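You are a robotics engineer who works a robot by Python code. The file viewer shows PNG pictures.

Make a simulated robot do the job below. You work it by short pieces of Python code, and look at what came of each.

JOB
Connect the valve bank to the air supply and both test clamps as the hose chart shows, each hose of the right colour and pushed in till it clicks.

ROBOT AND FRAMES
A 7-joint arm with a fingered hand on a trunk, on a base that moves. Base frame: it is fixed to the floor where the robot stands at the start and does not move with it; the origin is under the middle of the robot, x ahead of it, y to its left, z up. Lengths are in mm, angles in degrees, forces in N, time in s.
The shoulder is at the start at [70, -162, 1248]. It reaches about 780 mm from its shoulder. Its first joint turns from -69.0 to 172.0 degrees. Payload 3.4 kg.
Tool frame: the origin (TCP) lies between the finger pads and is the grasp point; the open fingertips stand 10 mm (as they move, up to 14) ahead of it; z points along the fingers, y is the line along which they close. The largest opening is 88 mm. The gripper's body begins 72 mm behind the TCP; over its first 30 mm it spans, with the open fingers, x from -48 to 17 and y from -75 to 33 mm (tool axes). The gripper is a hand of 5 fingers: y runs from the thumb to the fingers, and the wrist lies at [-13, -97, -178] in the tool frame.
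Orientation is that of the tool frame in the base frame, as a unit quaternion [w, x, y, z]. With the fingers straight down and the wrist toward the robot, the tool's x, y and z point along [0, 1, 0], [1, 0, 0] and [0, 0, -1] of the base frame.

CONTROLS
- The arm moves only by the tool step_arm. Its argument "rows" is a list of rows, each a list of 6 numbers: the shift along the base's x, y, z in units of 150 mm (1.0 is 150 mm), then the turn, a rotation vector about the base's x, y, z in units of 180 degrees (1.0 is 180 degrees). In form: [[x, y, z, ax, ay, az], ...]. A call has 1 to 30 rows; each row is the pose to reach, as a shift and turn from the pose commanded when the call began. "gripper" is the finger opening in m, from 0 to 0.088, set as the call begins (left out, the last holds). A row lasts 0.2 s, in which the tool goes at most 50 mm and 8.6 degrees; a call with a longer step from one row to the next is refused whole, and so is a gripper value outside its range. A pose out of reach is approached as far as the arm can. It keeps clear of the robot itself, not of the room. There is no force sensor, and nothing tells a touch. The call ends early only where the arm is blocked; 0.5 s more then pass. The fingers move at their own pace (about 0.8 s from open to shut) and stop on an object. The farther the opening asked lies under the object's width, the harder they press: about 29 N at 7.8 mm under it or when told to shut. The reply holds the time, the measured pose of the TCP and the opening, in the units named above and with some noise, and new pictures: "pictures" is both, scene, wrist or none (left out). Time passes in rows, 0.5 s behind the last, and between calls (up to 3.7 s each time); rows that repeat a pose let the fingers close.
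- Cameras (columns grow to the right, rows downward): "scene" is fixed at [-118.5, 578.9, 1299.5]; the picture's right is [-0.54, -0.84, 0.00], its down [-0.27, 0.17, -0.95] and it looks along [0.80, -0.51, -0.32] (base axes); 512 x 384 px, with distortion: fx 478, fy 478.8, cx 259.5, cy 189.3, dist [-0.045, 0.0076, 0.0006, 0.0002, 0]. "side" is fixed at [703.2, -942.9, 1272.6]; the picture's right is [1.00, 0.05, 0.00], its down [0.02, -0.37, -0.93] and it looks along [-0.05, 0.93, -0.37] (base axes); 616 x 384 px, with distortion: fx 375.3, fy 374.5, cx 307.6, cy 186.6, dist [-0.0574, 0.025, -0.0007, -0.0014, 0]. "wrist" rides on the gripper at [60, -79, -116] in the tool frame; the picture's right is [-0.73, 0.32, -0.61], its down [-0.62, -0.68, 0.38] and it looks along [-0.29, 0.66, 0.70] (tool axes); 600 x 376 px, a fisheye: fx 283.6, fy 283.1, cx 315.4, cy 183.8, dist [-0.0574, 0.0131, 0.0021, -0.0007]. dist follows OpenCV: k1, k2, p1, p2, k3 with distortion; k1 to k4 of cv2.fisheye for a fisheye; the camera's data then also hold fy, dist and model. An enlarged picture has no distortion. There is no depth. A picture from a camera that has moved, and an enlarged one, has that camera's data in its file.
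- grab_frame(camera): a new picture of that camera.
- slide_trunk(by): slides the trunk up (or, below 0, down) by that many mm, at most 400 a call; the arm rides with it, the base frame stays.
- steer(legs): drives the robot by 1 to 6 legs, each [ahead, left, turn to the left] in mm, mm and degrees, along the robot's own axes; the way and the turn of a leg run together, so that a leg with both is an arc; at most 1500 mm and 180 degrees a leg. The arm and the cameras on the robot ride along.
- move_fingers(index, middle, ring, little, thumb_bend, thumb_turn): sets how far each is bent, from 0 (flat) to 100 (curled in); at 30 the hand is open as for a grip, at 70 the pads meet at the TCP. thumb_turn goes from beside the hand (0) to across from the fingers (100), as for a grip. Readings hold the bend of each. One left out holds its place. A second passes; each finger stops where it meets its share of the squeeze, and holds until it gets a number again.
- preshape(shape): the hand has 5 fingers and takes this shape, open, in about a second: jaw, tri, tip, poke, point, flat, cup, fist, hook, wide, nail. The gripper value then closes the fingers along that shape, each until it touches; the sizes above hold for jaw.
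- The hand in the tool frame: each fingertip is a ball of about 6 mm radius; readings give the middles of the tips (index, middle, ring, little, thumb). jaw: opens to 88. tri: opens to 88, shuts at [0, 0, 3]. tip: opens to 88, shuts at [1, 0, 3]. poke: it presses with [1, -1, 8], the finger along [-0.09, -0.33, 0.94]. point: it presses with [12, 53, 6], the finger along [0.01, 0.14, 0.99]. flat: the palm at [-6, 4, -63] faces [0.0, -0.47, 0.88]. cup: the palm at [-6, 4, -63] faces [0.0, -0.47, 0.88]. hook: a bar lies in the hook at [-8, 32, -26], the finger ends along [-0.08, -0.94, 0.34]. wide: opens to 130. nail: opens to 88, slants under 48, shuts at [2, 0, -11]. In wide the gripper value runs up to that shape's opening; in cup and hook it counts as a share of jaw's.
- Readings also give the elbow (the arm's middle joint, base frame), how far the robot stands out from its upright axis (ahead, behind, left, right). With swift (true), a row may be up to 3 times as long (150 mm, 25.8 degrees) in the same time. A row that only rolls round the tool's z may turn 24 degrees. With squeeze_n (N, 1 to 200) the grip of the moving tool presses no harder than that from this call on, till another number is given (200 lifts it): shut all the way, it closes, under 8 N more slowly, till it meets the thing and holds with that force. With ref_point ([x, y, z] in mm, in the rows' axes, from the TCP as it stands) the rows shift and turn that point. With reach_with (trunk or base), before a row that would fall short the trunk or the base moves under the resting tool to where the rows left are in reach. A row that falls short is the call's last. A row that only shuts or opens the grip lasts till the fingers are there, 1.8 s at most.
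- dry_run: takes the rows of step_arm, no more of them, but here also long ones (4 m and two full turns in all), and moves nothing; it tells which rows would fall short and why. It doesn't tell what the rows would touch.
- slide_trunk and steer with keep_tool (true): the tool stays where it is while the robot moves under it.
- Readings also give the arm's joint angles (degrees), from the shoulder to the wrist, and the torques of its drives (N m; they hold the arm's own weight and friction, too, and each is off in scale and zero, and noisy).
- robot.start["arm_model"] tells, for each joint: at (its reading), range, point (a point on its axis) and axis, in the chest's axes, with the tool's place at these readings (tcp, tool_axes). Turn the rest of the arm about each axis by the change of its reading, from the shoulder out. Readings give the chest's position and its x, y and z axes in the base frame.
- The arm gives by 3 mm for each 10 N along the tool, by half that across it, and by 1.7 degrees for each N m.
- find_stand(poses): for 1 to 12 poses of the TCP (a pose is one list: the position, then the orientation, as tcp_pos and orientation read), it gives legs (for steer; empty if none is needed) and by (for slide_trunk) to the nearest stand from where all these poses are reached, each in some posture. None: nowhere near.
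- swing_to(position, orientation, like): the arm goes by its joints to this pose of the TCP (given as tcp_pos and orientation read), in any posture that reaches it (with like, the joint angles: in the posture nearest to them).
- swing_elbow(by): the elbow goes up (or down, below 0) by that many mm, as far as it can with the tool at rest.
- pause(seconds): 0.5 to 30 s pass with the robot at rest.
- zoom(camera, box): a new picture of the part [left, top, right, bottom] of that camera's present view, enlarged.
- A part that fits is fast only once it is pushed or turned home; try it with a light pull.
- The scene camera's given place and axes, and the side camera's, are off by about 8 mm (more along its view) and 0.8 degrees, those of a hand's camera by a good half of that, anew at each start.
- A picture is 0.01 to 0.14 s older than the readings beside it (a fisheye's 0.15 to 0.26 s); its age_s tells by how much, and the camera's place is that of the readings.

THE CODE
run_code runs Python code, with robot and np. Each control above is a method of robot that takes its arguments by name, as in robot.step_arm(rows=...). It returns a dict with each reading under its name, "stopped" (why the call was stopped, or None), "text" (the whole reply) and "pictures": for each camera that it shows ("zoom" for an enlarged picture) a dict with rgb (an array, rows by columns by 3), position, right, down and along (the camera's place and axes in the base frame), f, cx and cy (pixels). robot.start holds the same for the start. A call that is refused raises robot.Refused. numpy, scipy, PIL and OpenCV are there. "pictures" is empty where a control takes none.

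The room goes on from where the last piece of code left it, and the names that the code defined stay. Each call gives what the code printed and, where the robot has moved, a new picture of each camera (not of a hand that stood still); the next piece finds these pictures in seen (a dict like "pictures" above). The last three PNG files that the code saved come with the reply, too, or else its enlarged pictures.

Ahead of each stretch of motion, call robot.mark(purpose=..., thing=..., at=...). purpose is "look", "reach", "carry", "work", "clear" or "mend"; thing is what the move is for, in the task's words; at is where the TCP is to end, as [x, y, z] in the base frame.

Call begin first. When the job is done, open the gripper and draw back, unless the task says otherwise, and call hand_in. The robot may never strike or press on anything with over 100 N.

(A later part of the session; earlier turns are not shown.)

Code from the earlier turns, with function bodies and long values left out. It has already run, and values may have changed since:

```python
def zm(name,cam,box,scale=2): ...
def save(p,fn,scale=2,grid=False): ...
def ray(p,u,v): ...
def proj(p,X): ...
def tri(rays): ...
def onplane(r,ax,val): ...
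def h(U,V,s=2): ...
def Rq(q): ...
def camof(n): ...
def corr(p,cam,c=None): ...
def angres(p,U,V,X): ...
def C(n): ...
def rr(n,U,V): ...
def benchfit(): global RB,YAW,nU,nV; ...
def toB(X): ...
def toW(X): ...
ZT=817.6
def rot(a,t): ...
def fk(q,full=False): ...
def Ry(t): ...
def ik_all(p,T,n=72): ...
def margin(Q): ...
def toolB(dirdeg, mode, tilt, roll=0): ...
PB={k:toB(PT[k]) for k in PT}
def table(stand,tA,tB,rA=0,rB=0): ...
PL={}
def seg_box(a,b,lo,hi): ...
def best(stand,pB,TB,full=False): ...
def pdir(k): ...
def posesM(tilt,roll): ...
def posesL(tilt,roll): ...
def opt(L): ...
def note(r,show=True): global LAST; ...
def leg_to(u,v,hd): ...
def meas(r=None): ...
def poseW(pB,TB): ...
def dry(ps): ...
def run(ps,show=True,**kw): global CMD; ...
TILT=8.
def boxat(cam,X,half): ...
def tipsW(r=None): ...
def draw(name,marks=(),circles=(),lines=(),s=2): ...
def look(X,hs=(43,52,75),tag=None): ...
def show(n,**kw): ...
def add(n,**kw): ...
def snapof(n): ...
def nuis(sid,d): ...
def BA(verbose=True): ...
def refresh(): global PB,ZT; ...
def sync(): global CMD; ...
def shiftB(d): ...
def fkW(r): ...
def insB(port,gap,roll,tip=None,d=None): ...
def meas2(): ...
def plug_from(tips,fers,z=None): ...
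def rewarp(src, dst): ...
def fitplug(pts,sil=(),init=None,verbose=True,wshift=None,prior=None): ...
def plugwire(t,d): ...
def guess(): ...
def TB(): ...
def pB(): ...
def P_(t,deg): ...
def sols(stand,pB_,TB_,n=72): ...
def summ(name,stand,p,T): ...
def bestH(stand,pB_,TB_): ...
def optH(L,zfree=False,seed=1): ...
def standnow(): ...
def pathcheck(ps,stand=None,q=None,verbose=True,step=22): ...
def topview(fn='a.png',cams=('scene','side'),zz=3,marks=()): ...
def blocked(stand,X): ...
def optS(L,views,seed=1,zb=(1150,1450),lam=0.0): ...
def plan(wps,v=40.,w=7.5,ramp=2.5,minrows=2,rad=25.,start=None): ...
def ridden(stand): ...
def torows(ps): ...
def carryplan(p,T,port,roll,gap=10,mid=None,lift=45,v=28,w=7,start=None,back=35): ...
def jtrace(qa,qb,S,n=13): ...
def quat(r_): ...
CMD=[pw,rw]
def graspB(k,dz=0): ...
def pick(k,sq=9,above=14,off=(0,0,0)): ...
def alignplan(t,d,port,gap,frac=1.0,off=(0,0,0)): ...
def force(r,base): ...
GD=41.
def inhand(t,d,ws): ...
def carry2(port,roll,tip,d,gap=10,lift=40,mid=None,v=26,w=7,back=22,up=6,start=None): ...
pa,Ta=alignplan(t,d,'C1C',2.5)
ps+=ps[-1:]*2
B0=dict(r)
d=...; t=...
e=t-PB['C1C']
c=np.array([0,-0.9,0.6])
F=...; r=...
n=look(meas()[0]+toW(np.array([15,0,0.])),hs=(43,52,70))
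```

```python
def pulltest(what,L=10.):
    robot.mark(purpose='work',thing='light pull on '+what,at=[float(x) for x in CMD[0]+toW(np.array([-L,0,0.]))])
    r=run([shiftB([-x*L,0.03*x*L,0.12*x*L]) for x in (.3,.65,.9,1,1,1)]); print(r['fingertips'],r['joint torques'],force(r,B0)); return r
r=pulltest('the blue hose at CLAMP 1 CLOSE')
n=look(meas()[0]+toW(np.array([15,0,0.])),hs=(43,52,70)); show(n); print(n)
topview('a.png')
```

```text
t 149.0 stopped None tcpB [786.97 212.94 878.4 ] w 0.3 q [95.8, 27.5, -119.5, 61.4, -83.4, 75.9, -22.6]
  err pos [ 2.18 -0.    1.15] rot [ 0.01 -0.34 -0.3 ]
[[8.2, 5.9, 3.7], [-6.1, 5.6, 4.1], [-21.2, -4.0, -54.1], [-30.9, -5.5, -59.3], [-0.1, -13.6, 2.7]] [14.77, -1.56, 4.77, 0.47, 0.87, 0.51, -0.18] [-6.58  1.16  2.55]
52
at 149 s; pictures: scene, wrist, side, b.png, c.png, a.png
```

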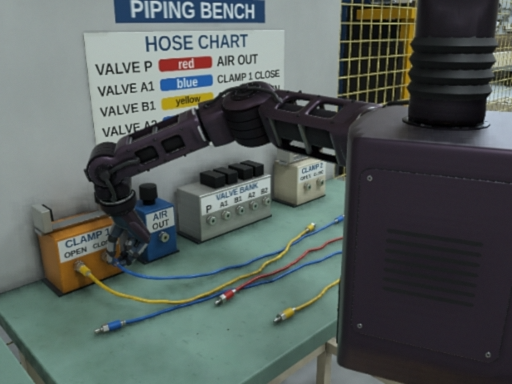

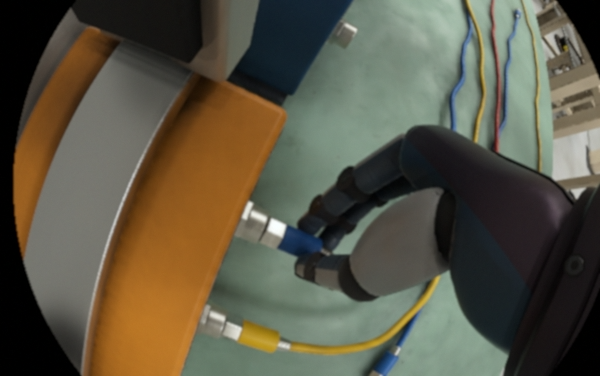

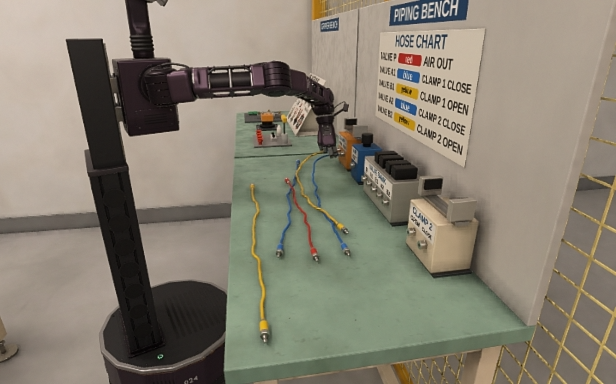

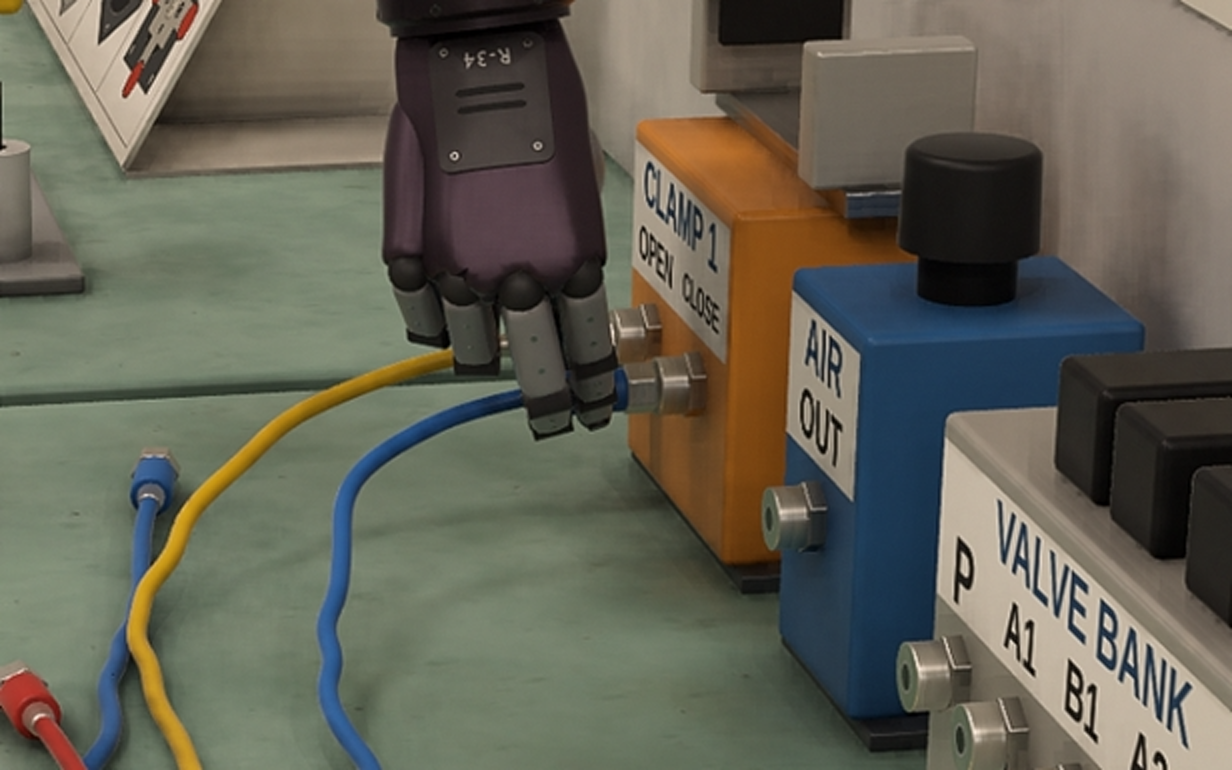

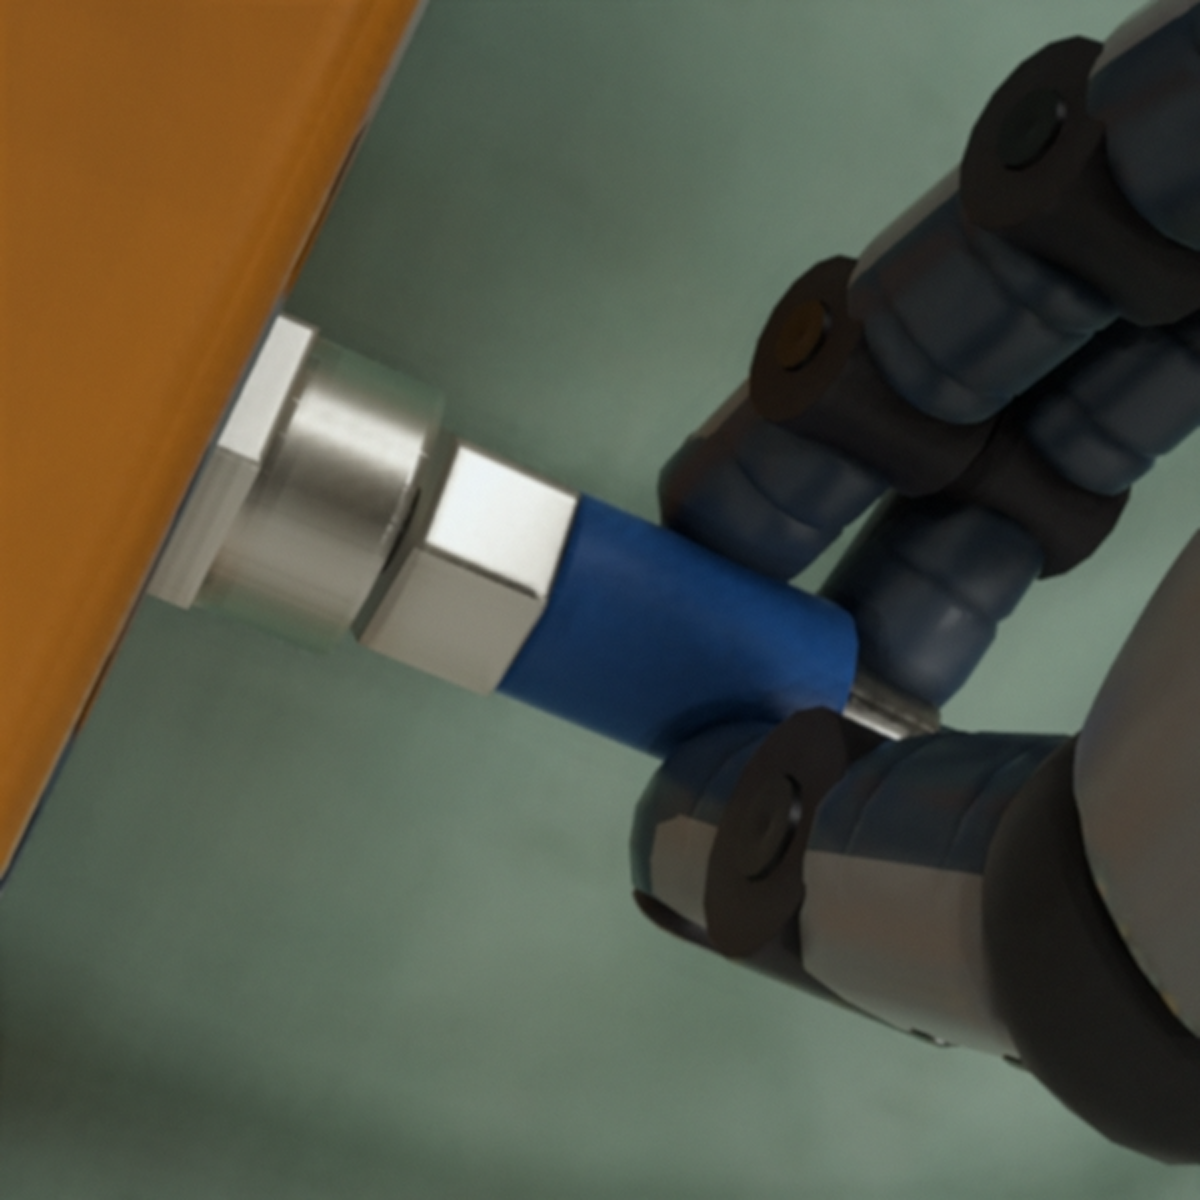

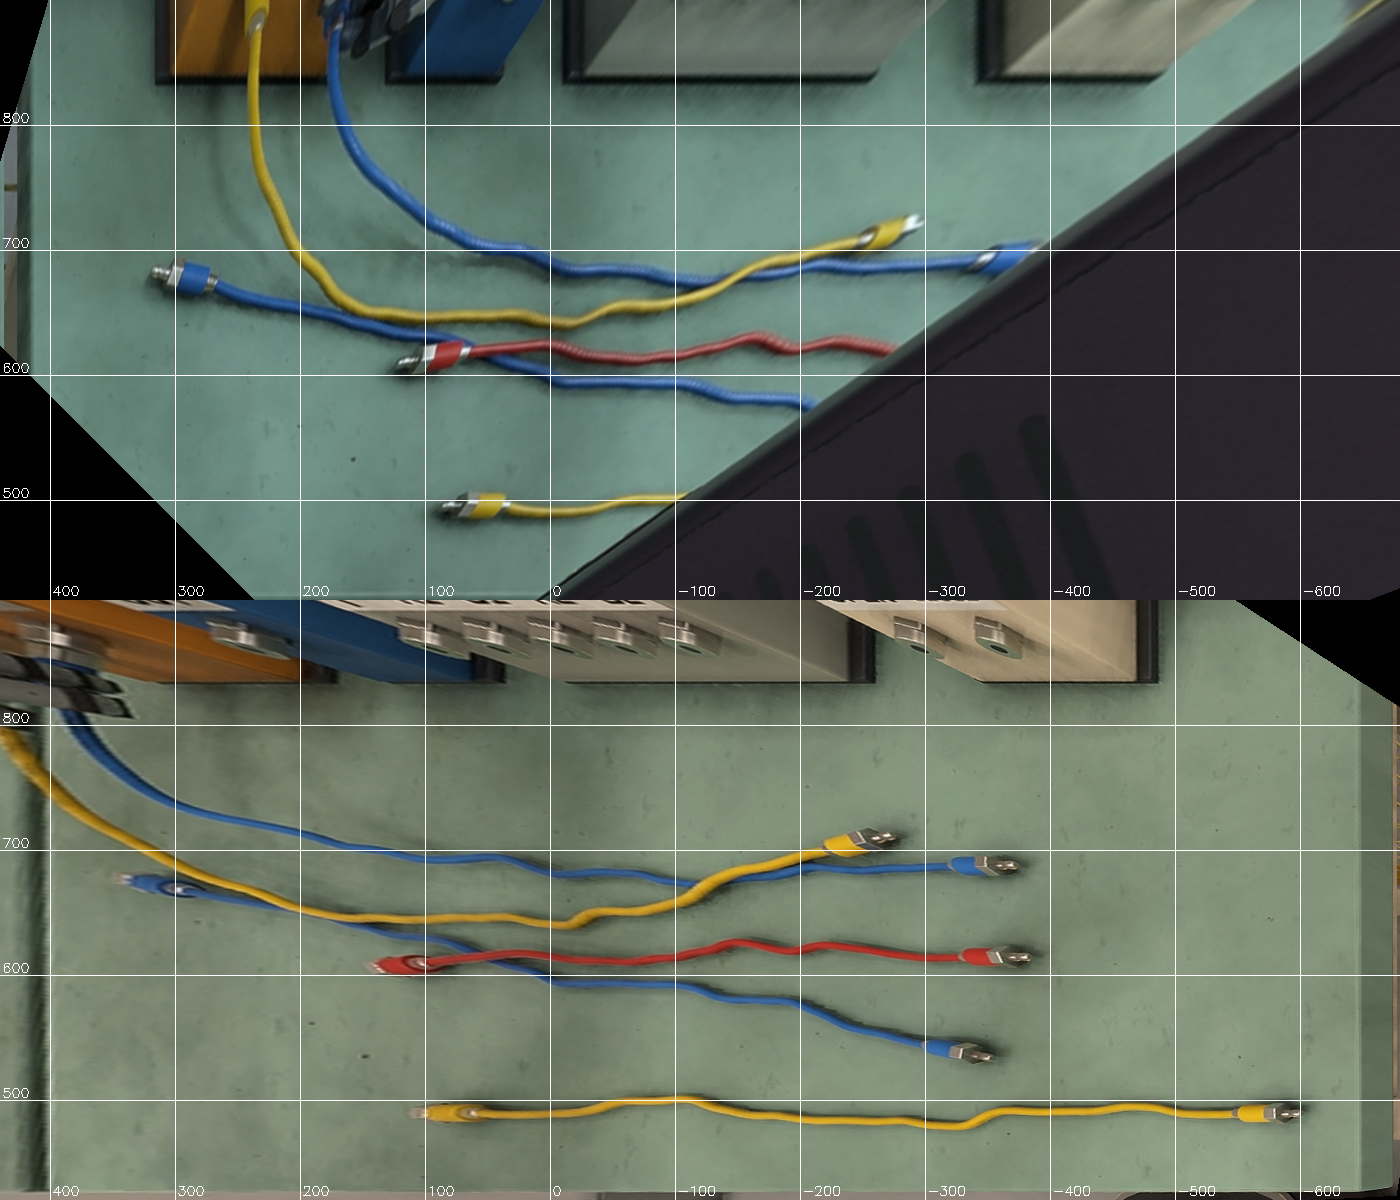

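```python
t,d=PL['RL']; print(t,d)
n=look(toW(t-35*d),hs=(43,52,52)); show(n,lines=plugwire(t,d)); print(n)
```

```text
[603.59 126.13 826.56] [-0.06  0.99 -0.1 ]
53
at 149 s; pictures: a.png, b.png, c.png
```

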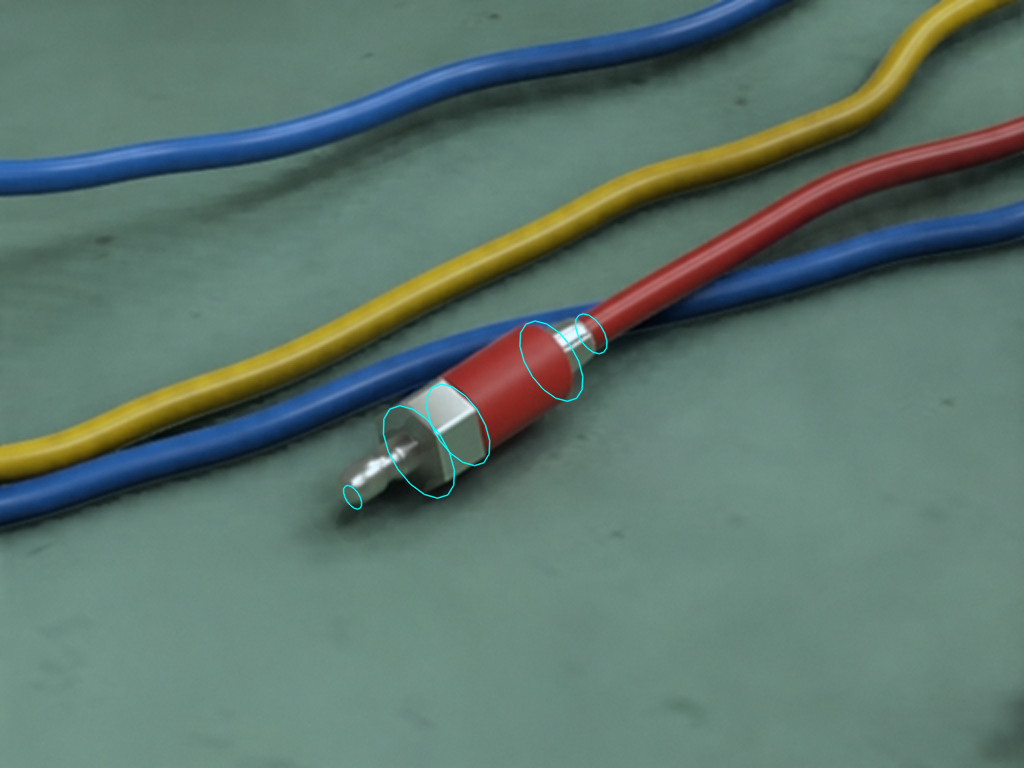

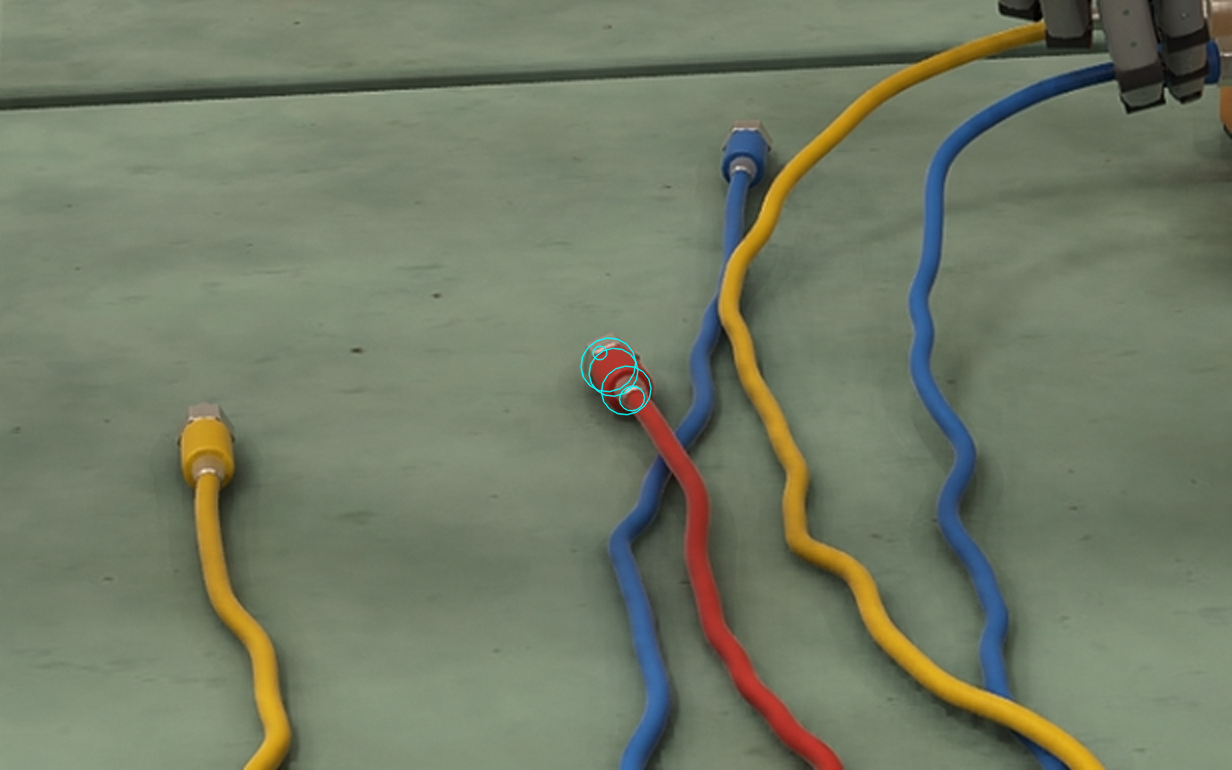

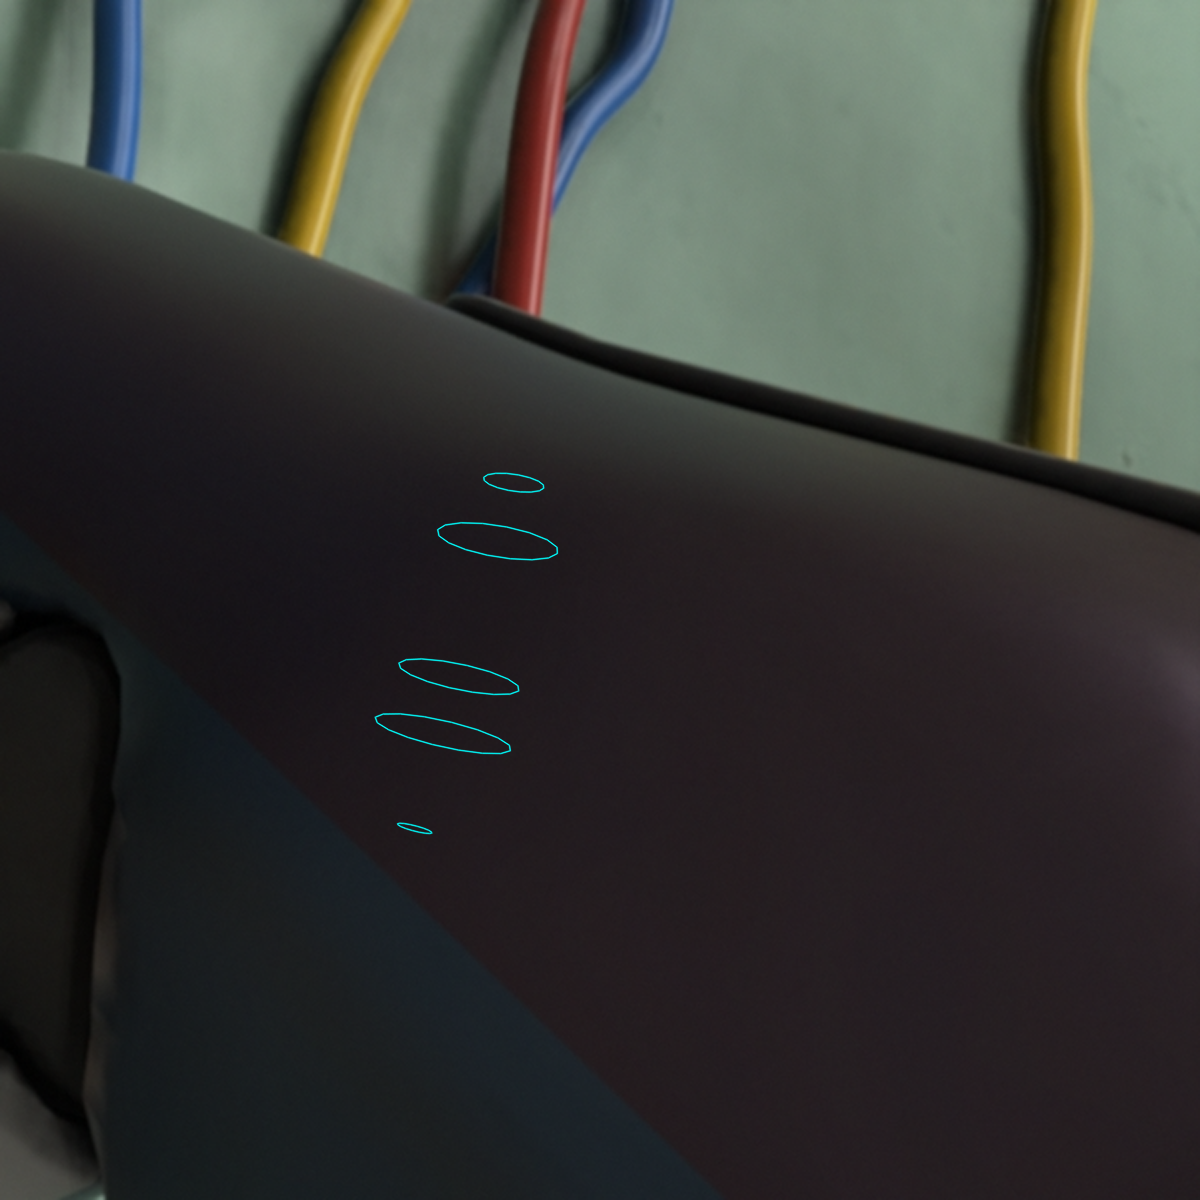

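```python
t,d,ws=fitplug([('c53',352,496,0),('c53',418,448,14),('c53',590,332,52),('s53',630,396,52),('s53',607,365,14)],sil=[('c53',470,358),('c53',500,337),('c53',510,437),('c53',560,403),('s53',588,378),('s53',643,368)],init=PL['RL'])
PL['RL']=(t,d)
for U,V in ((700,360),(705,400),(697,420),(683,437),(660,470)): print('Ba',toB(onplane(rr('s53',U,V),2,ZT+3)))
for U,V in ((765,415),(795,470),(737,330)): print('Y2',toB(onplane(rr('s53',U,V),2,ZT+3)))
for s in (33,41,48): print(s,t-s*d)
def graspB(k,dz=0,gd=None):
    t,d=PL[k]; gd=gd or GD
    pit=np.degrees(np.arcsin(d[2])); pit=pit if abs(pit)>2.5 else 0.
    T=toolB(pdir(k),'A',TILT+pit); p=t-gd*d
    p[2]=max(ZT+10.1,p[2]+1.6 if pit else 0)+dz
    return p+0.6*T[:,1],T
pg,Tg=graspB('RL'); print(pg)
p0_,T0_=pB(),TB()
wp=[poseW(p0_+[-6,-12,30],toolB(2,'A',10,20)),poseW(pg+[45,25,75],toolB(65,'A',6,5)),poseW(pg+[0,0,32],Tg),poseW(pg,Tg)]
ps=[shiftB([2.,0,0]),shiftB([2.,0,0])]+plan(wp,v=26,w=7.5,ramp=3)
dry(ps)
ps2,pI,TI=carry2('AIR',26,np.array([39,-8,10.5]),np.array([.98,-.1,.17]),start=(pg,Tg),lift=55)
val,out=pathcheck(ps+ps2,verbose=2)
```

```text
tip [603.65 126.18 826.75] yaw,pitch [93.51 -6.47] wshift [0. 0. 0.] sd [0.33 0.25 0.32 0.51 0.51] maxres 1.4
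Ba [632.15 122.36 823.84]
Ba [629.33  90.35 823.84]
Ba [625.09  75.39 823.84]
Ba [619.61  63.28 823.84]
Ba [610.38  40.25 823.84]
Y2 [644.26  75.97 823.84]
Y2 [646.3   34.07 823.84]
Y2 [646.13 145.36 823.84]
33 [605.65  93.45 830.47]
41 [606.14  85.52 831.37]
48 [606.57  78.57 832.16]
[606.74  85.55 832.97]
dry 21 every row is in reach
fingertips at the last pose, as now bent (base frame): [[577.0, 225.0, 829.0], [581.0, 212.0, 829.0], [576.0, 193.0, 888.0], [578.0, 183.0, 891.0], [561.0, 212.0, 830.0]]
path margin 7.6
1 [ 101.   24. -134.   61.  -72.   69.  -25.] 18 [ 574.   69. 1185.]
2 [ 101.   24. -134.   61.  -72.   69.  -25.] 16 [ 574.   69. 1185.]
3 [ 102.   24. -134.   63.  -73.   69.  -24.] 14 [ 573.   67. 1189.]
4 [ 103.   25. -134.   65.  -75.   70.  -25.] 11 [ 572.   64. 1196.]
5 [ 106.   26. -134.   70.  -78.   71.  -27.] 10 [ 570.   56. 1208.]
6 [ 108.   28. -135.   77.  -83.   70.  -28.] 11 [ 567.   41. 1219.]
7 [ 111.   31. -137.   85.  -87.   69.  -30.] 10 [ 564.   26. 1228.]
8 [ 111.   35. -135.   92.  -94.   70.  -31.] 11 [ 561.    4. 1226.]
9 [ 113.   38. -137.   98.  -99.   69.  -33.] 10 [ 556.  -11. 1232.]
10 [ 113.   42. -134.  104. -105.   71.  -36.] 10 [ 551.  -33. 1226.]
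11 [ 115.   44. -137.  110. -110.   70.  -39.] 10 [ 545.  -47. 1231.]
12 [ 115.   49. -135.  115. -115.   72.  -43.] 9 [ 538.  -68. 1222.]
13 [ 117.   52. -138.  120. -120.   71.  -47.] 9 [ 530.  -82. 1225.]
14 [ 116.   56. -136.  124. -125.   72.  -52.] 9 [ 522. -103. 1212.]
15 [ 113.   61. -134.  128. -131.   73.  -58.] 8 [ 512. -122. 1196.]
16 [ 114.   63. -138.  131. -136.   71.  -62.] 9 [ 504. -133. 1193.]
17 [ 109.   68. -135.  134. -142.   70.  -69.] 10 [ 491. -150. 1174.]
18 [  91.   75. -117.  135. -148.   71.  -81.] 9 [ 471. -171. 1138.]
19 [  85.   76. -116.  135. -154.   68.  -83.] 9 [ 465. -175. 1129.]
20 [  68.   76.  -99.  134. -155.   69.  -86.] 9 [ 459. -178. 1107.]
21 [  66.   76.  -98.  133. -156.   68.  -85.] 8 [ 459. -177. 1104.]
22 [  67.   76.  -99.  134. -155.   69.  -86.] 9 [ 459. -178. 1106.]
23 [  84.   76. -115.  134. -154.   68.  -82.] 10 [ 466. -175. 1126.]
24 [  86.   76. -117.  135. -153.   68.  -83.] 9 [ 465. -176. 1130.]
25 [ 105.   75. -134.  137. -150.   67.  -80.] 7 [ 469. -173. 1157.]
26 [ 109.   74. -134.  136. -144.   69.  -77.] 8 [ 472. -170. 1166.]
27 [ 108.   72. -132.  134. -141.   71.  -73.] 10 [ 477. -165. 1167.]
28 [ 114.   69. -138.  132. -138.   70.  -65.] 9 [ 487. -154. 1182.]
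29 [ 112.   67. -135.  129. -135.   71.  -61.] 10 [ 492. -148. 1182.]
30 [ 111.   66. -133.  126. -131.   72.  -56.] 9 [ 497. -143. 1182.]
31 [ 110.   65. -132.  123. -128.   73.  -53.] 8 [ 502. -137. 1182.]
32 [ 114.   62. -137.  120. -123.   70.  -47.] 10 [ 510. -125. 1197.]
33 [ 113.   60. -136.  117. -119.   71.  -43.] 10 [ 514. -119. 1197.]
34 [ 112.   59. -134.  114. -115.   71.  -40.] 10 [ 518. -114. 1196.]
35 [ 111.   58. -133.  110. -111.   71.  -37.] 10 [ 522. -108. 1196.]
36 [ 110.   57. -132.  106. -107.   71.  -34.] 10 [ 525. -102. 1196.]
37 [ 113.   54. -137.  102. -101.   68.  -31.] 10 [ 531.  -90. 1207.]
38 [ 112.   52. -136.   98.  -97.   68.  -29.] 11 [ 534.  -84. 1206.]
39 [ 111.   51. -136.   94.  -93.   68.  -27.] 11 [ 538.  -78. 1204.]
40 [ 109.   50. -135.   89.  -88.   68.  -25.] 12 [ 542.  -70. 1201.]
41 [ 107.   48. -133.   82.  -85.   68.  -27.] 13 [ 548.  -59. 1195.]
42 [ 106.   47. -133.   80.  -84.   68.  -29.] 13 [ 550.  -55. 1193.]
43 [ 106.   47. -133.   80.  -84.   68.  -29.] 13 [ 550.  -55. 1193.]
44 [ 106.   47. -133.   80.  -84.   68.  -29.] 13 [ 550.  -55. 1193.]
at 149 s; pictures: scene, wrist, side
```

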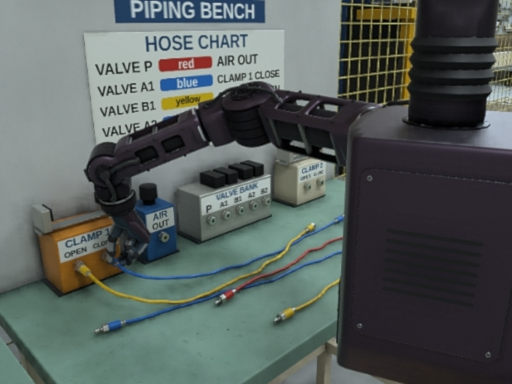

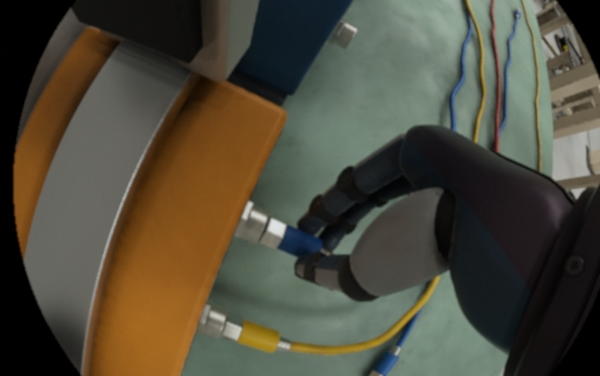

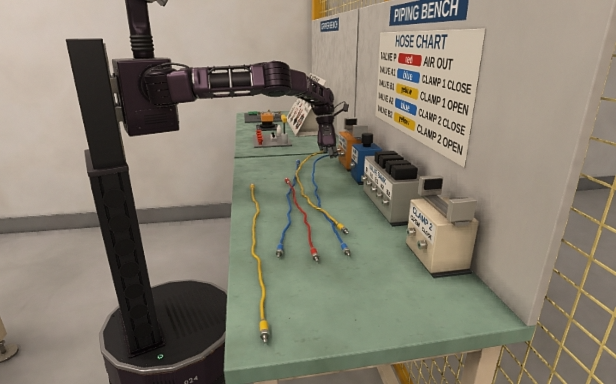

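```python
pg=pg-2.6*Tg[:,1]-0.4*PL['RL'][1]
wp=[poseW(p0_+[-6,-12,30],toolB(2,'A',10,20)),poseW(pg+[45,25,75],toolB(65,'A',6,5)),poseW(pg+[0,0,34],Tg),poseW(pg,Tg)]
ps=[shiftB([2.,0,0]),shiftB([2.,0,0])]+plan(wp,v=26,w=7.5,ramp=3.5); ps+=ps[-1:]*2
ps2,pI,TI=carry2('AIR',26,np.array([39,-8,10.5]),np.array([.98,-.1,.17]),start=(pg,Tg),lift=55)
al=ps+ps2; d_=dry(al[1::2][:30])
if 'every row is in reach' in d_['text']:
    robot.mark(purpose='reach',thing='red hose plug for AIR OUT',at=[float(x) for x in toW(pg)])
    r=run(ps,gripper=0.022); print(r['fingertips'])
    n=look(meas()[0]+toW(np.array([0,8,-3.])),hs=(43,52,64)); show(n,lines=plugwire(*PL['RL'])); print(n)
```

```text
dry 23 every row is in reach
fingertips at the last pose, as now bent (base frame): [[739.0, 243.0, 873.0], [725.0, 242.0, 871.0], [704.0, 224.0, 927.0], [694.0, 222.0, 930.0], [729.0, 259.0, 881.0]]
t 154.3 stopped None tcpB [603.36  85.24 832.8 ] w 23.5 q [93.9, 73.1, -128.7, 133.7, -155.9, 65.5, -77.6]
  err pos [-0.81  0.24 -0.22] rot [ 0.04  0.19 -0.11]
[[6.5, 16.8, 2.7], [-7.1, 17.2, 2.6], [-21.0, -6.1, -46.1], [-31.3, -6.9, -52.0], [0.3, -18.5, 1.5]]
54
at 155 s; pictures: scene, wrist, side, a.png, b.png, c.png
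```

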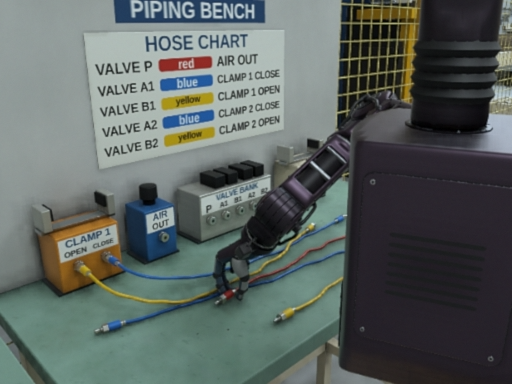

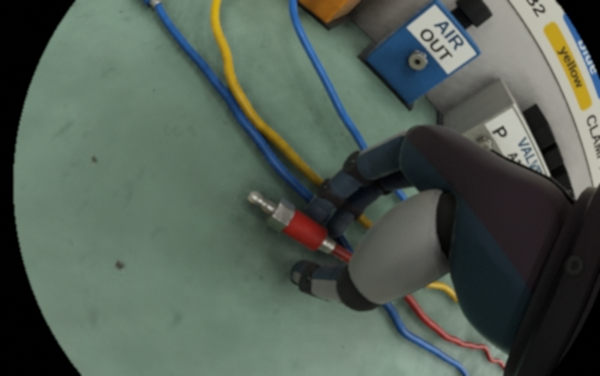

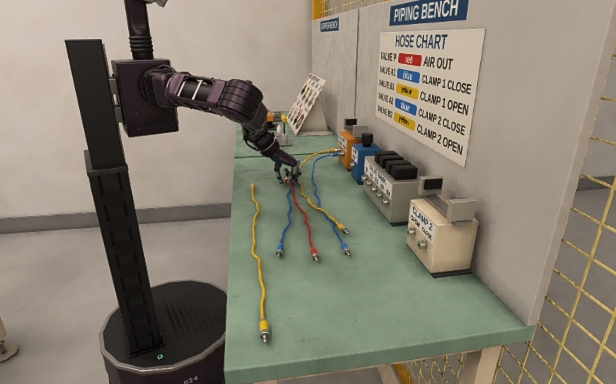

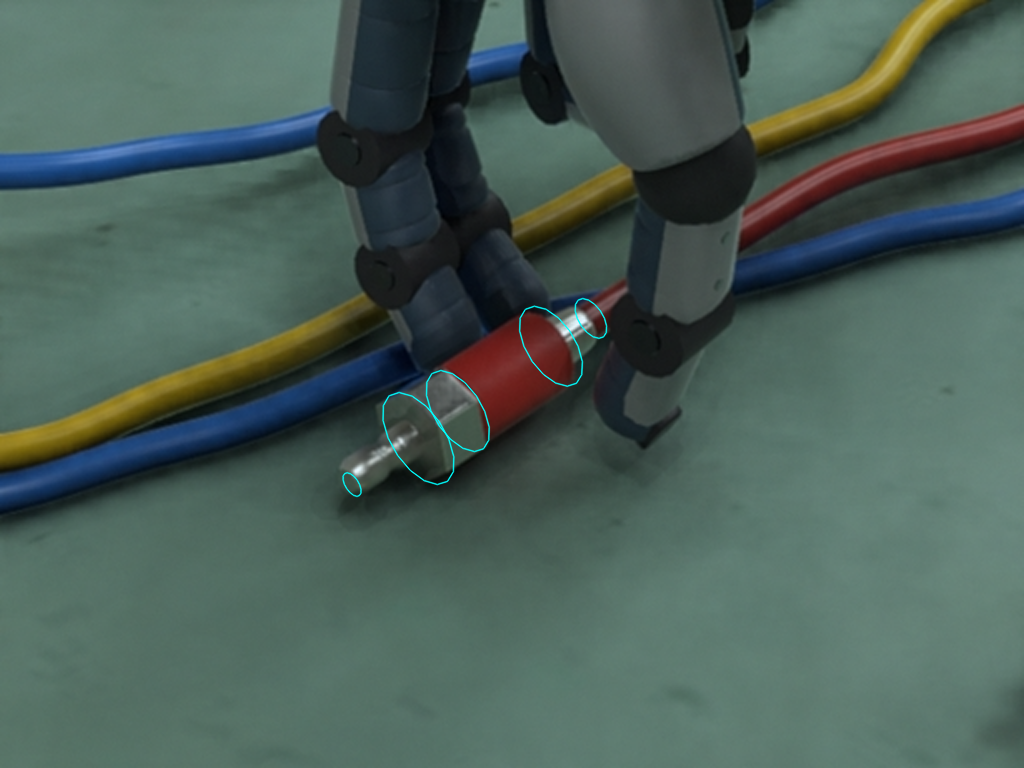

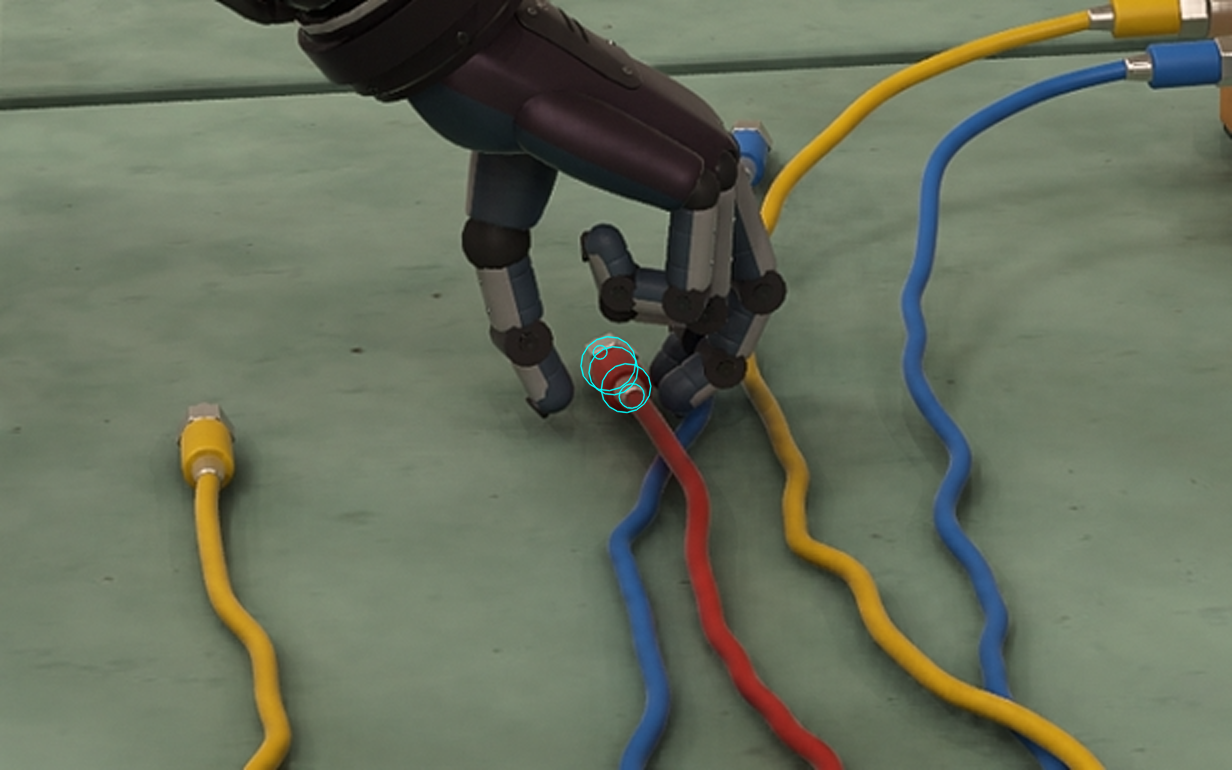

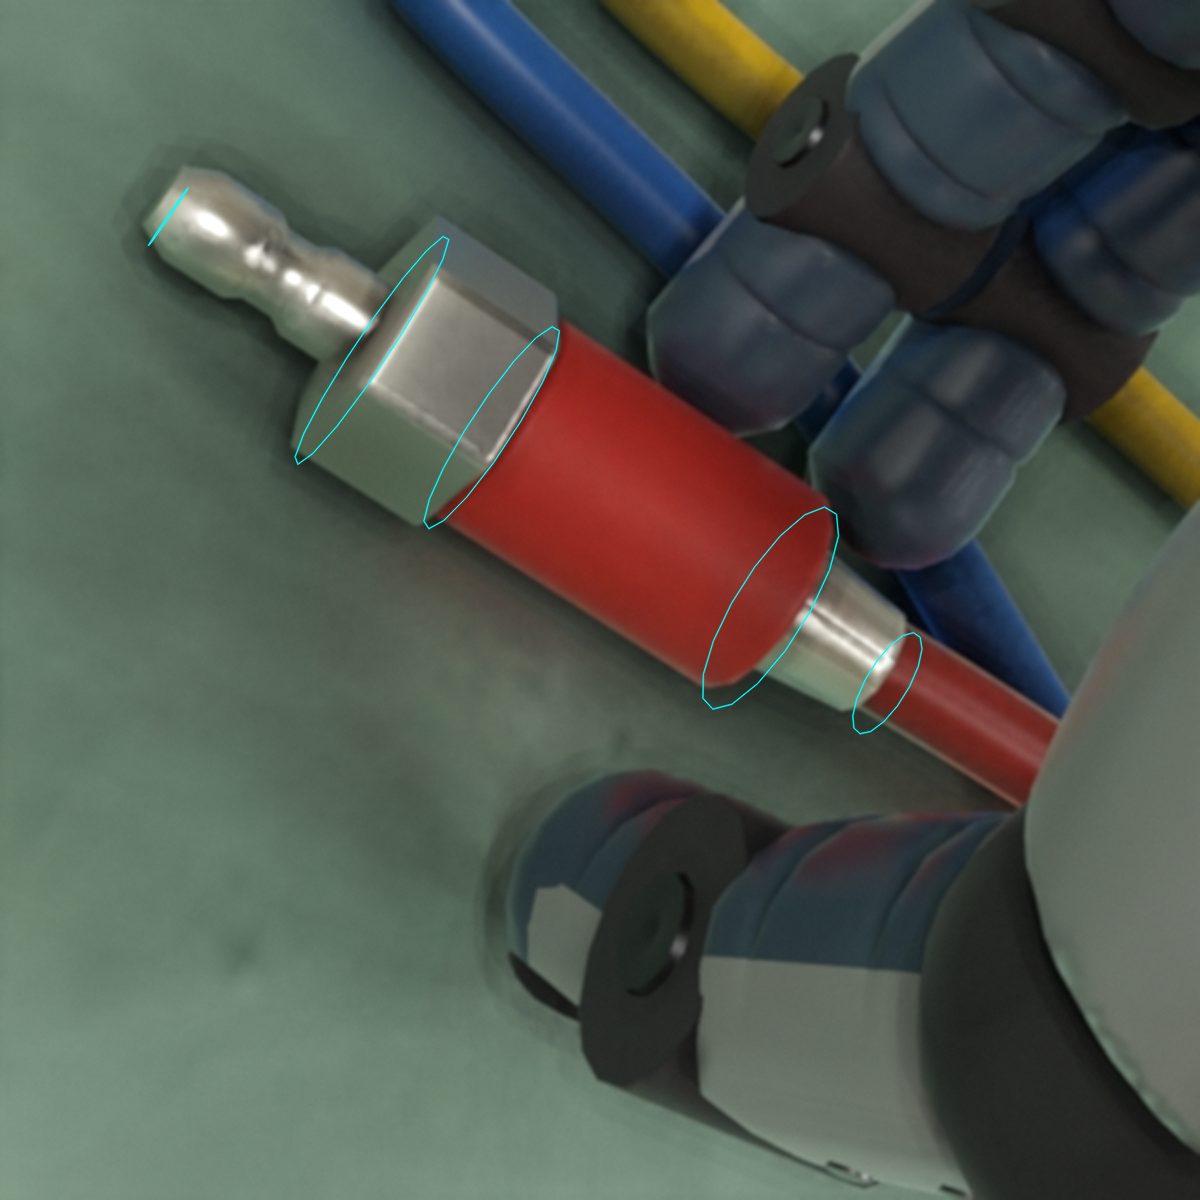

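```python
r=run([shiftB([0,0,0])],gripper=0.0,squeeze_n=9); print(r['fingertips'])
n=look(meas()[0]+toW(np.array([0,8,-3.])),hs=(43,52,64)); show(n); print(n)
```

```text
t 156.3 stopped None tcpB [603.17  85.28 833.  ] w 6.1 q [93.9, 73.1, -128.7, 133.8, -155.9, 65.5, -77.6]
  err pos [-1.    0.28 -0.02] rot [ 0.04  0.19 -0.11]
[[7.9, 9.2, 3.6], [-6.7, 7.2, 3.6], [-21.6, -5.4, -51.2], [-29.6, -7.4, -55.0], [-0.1, -10.9, 3.0]]
55
at 157 s; pictures: scene, wrist, side, a.png, b.png, c.png
```

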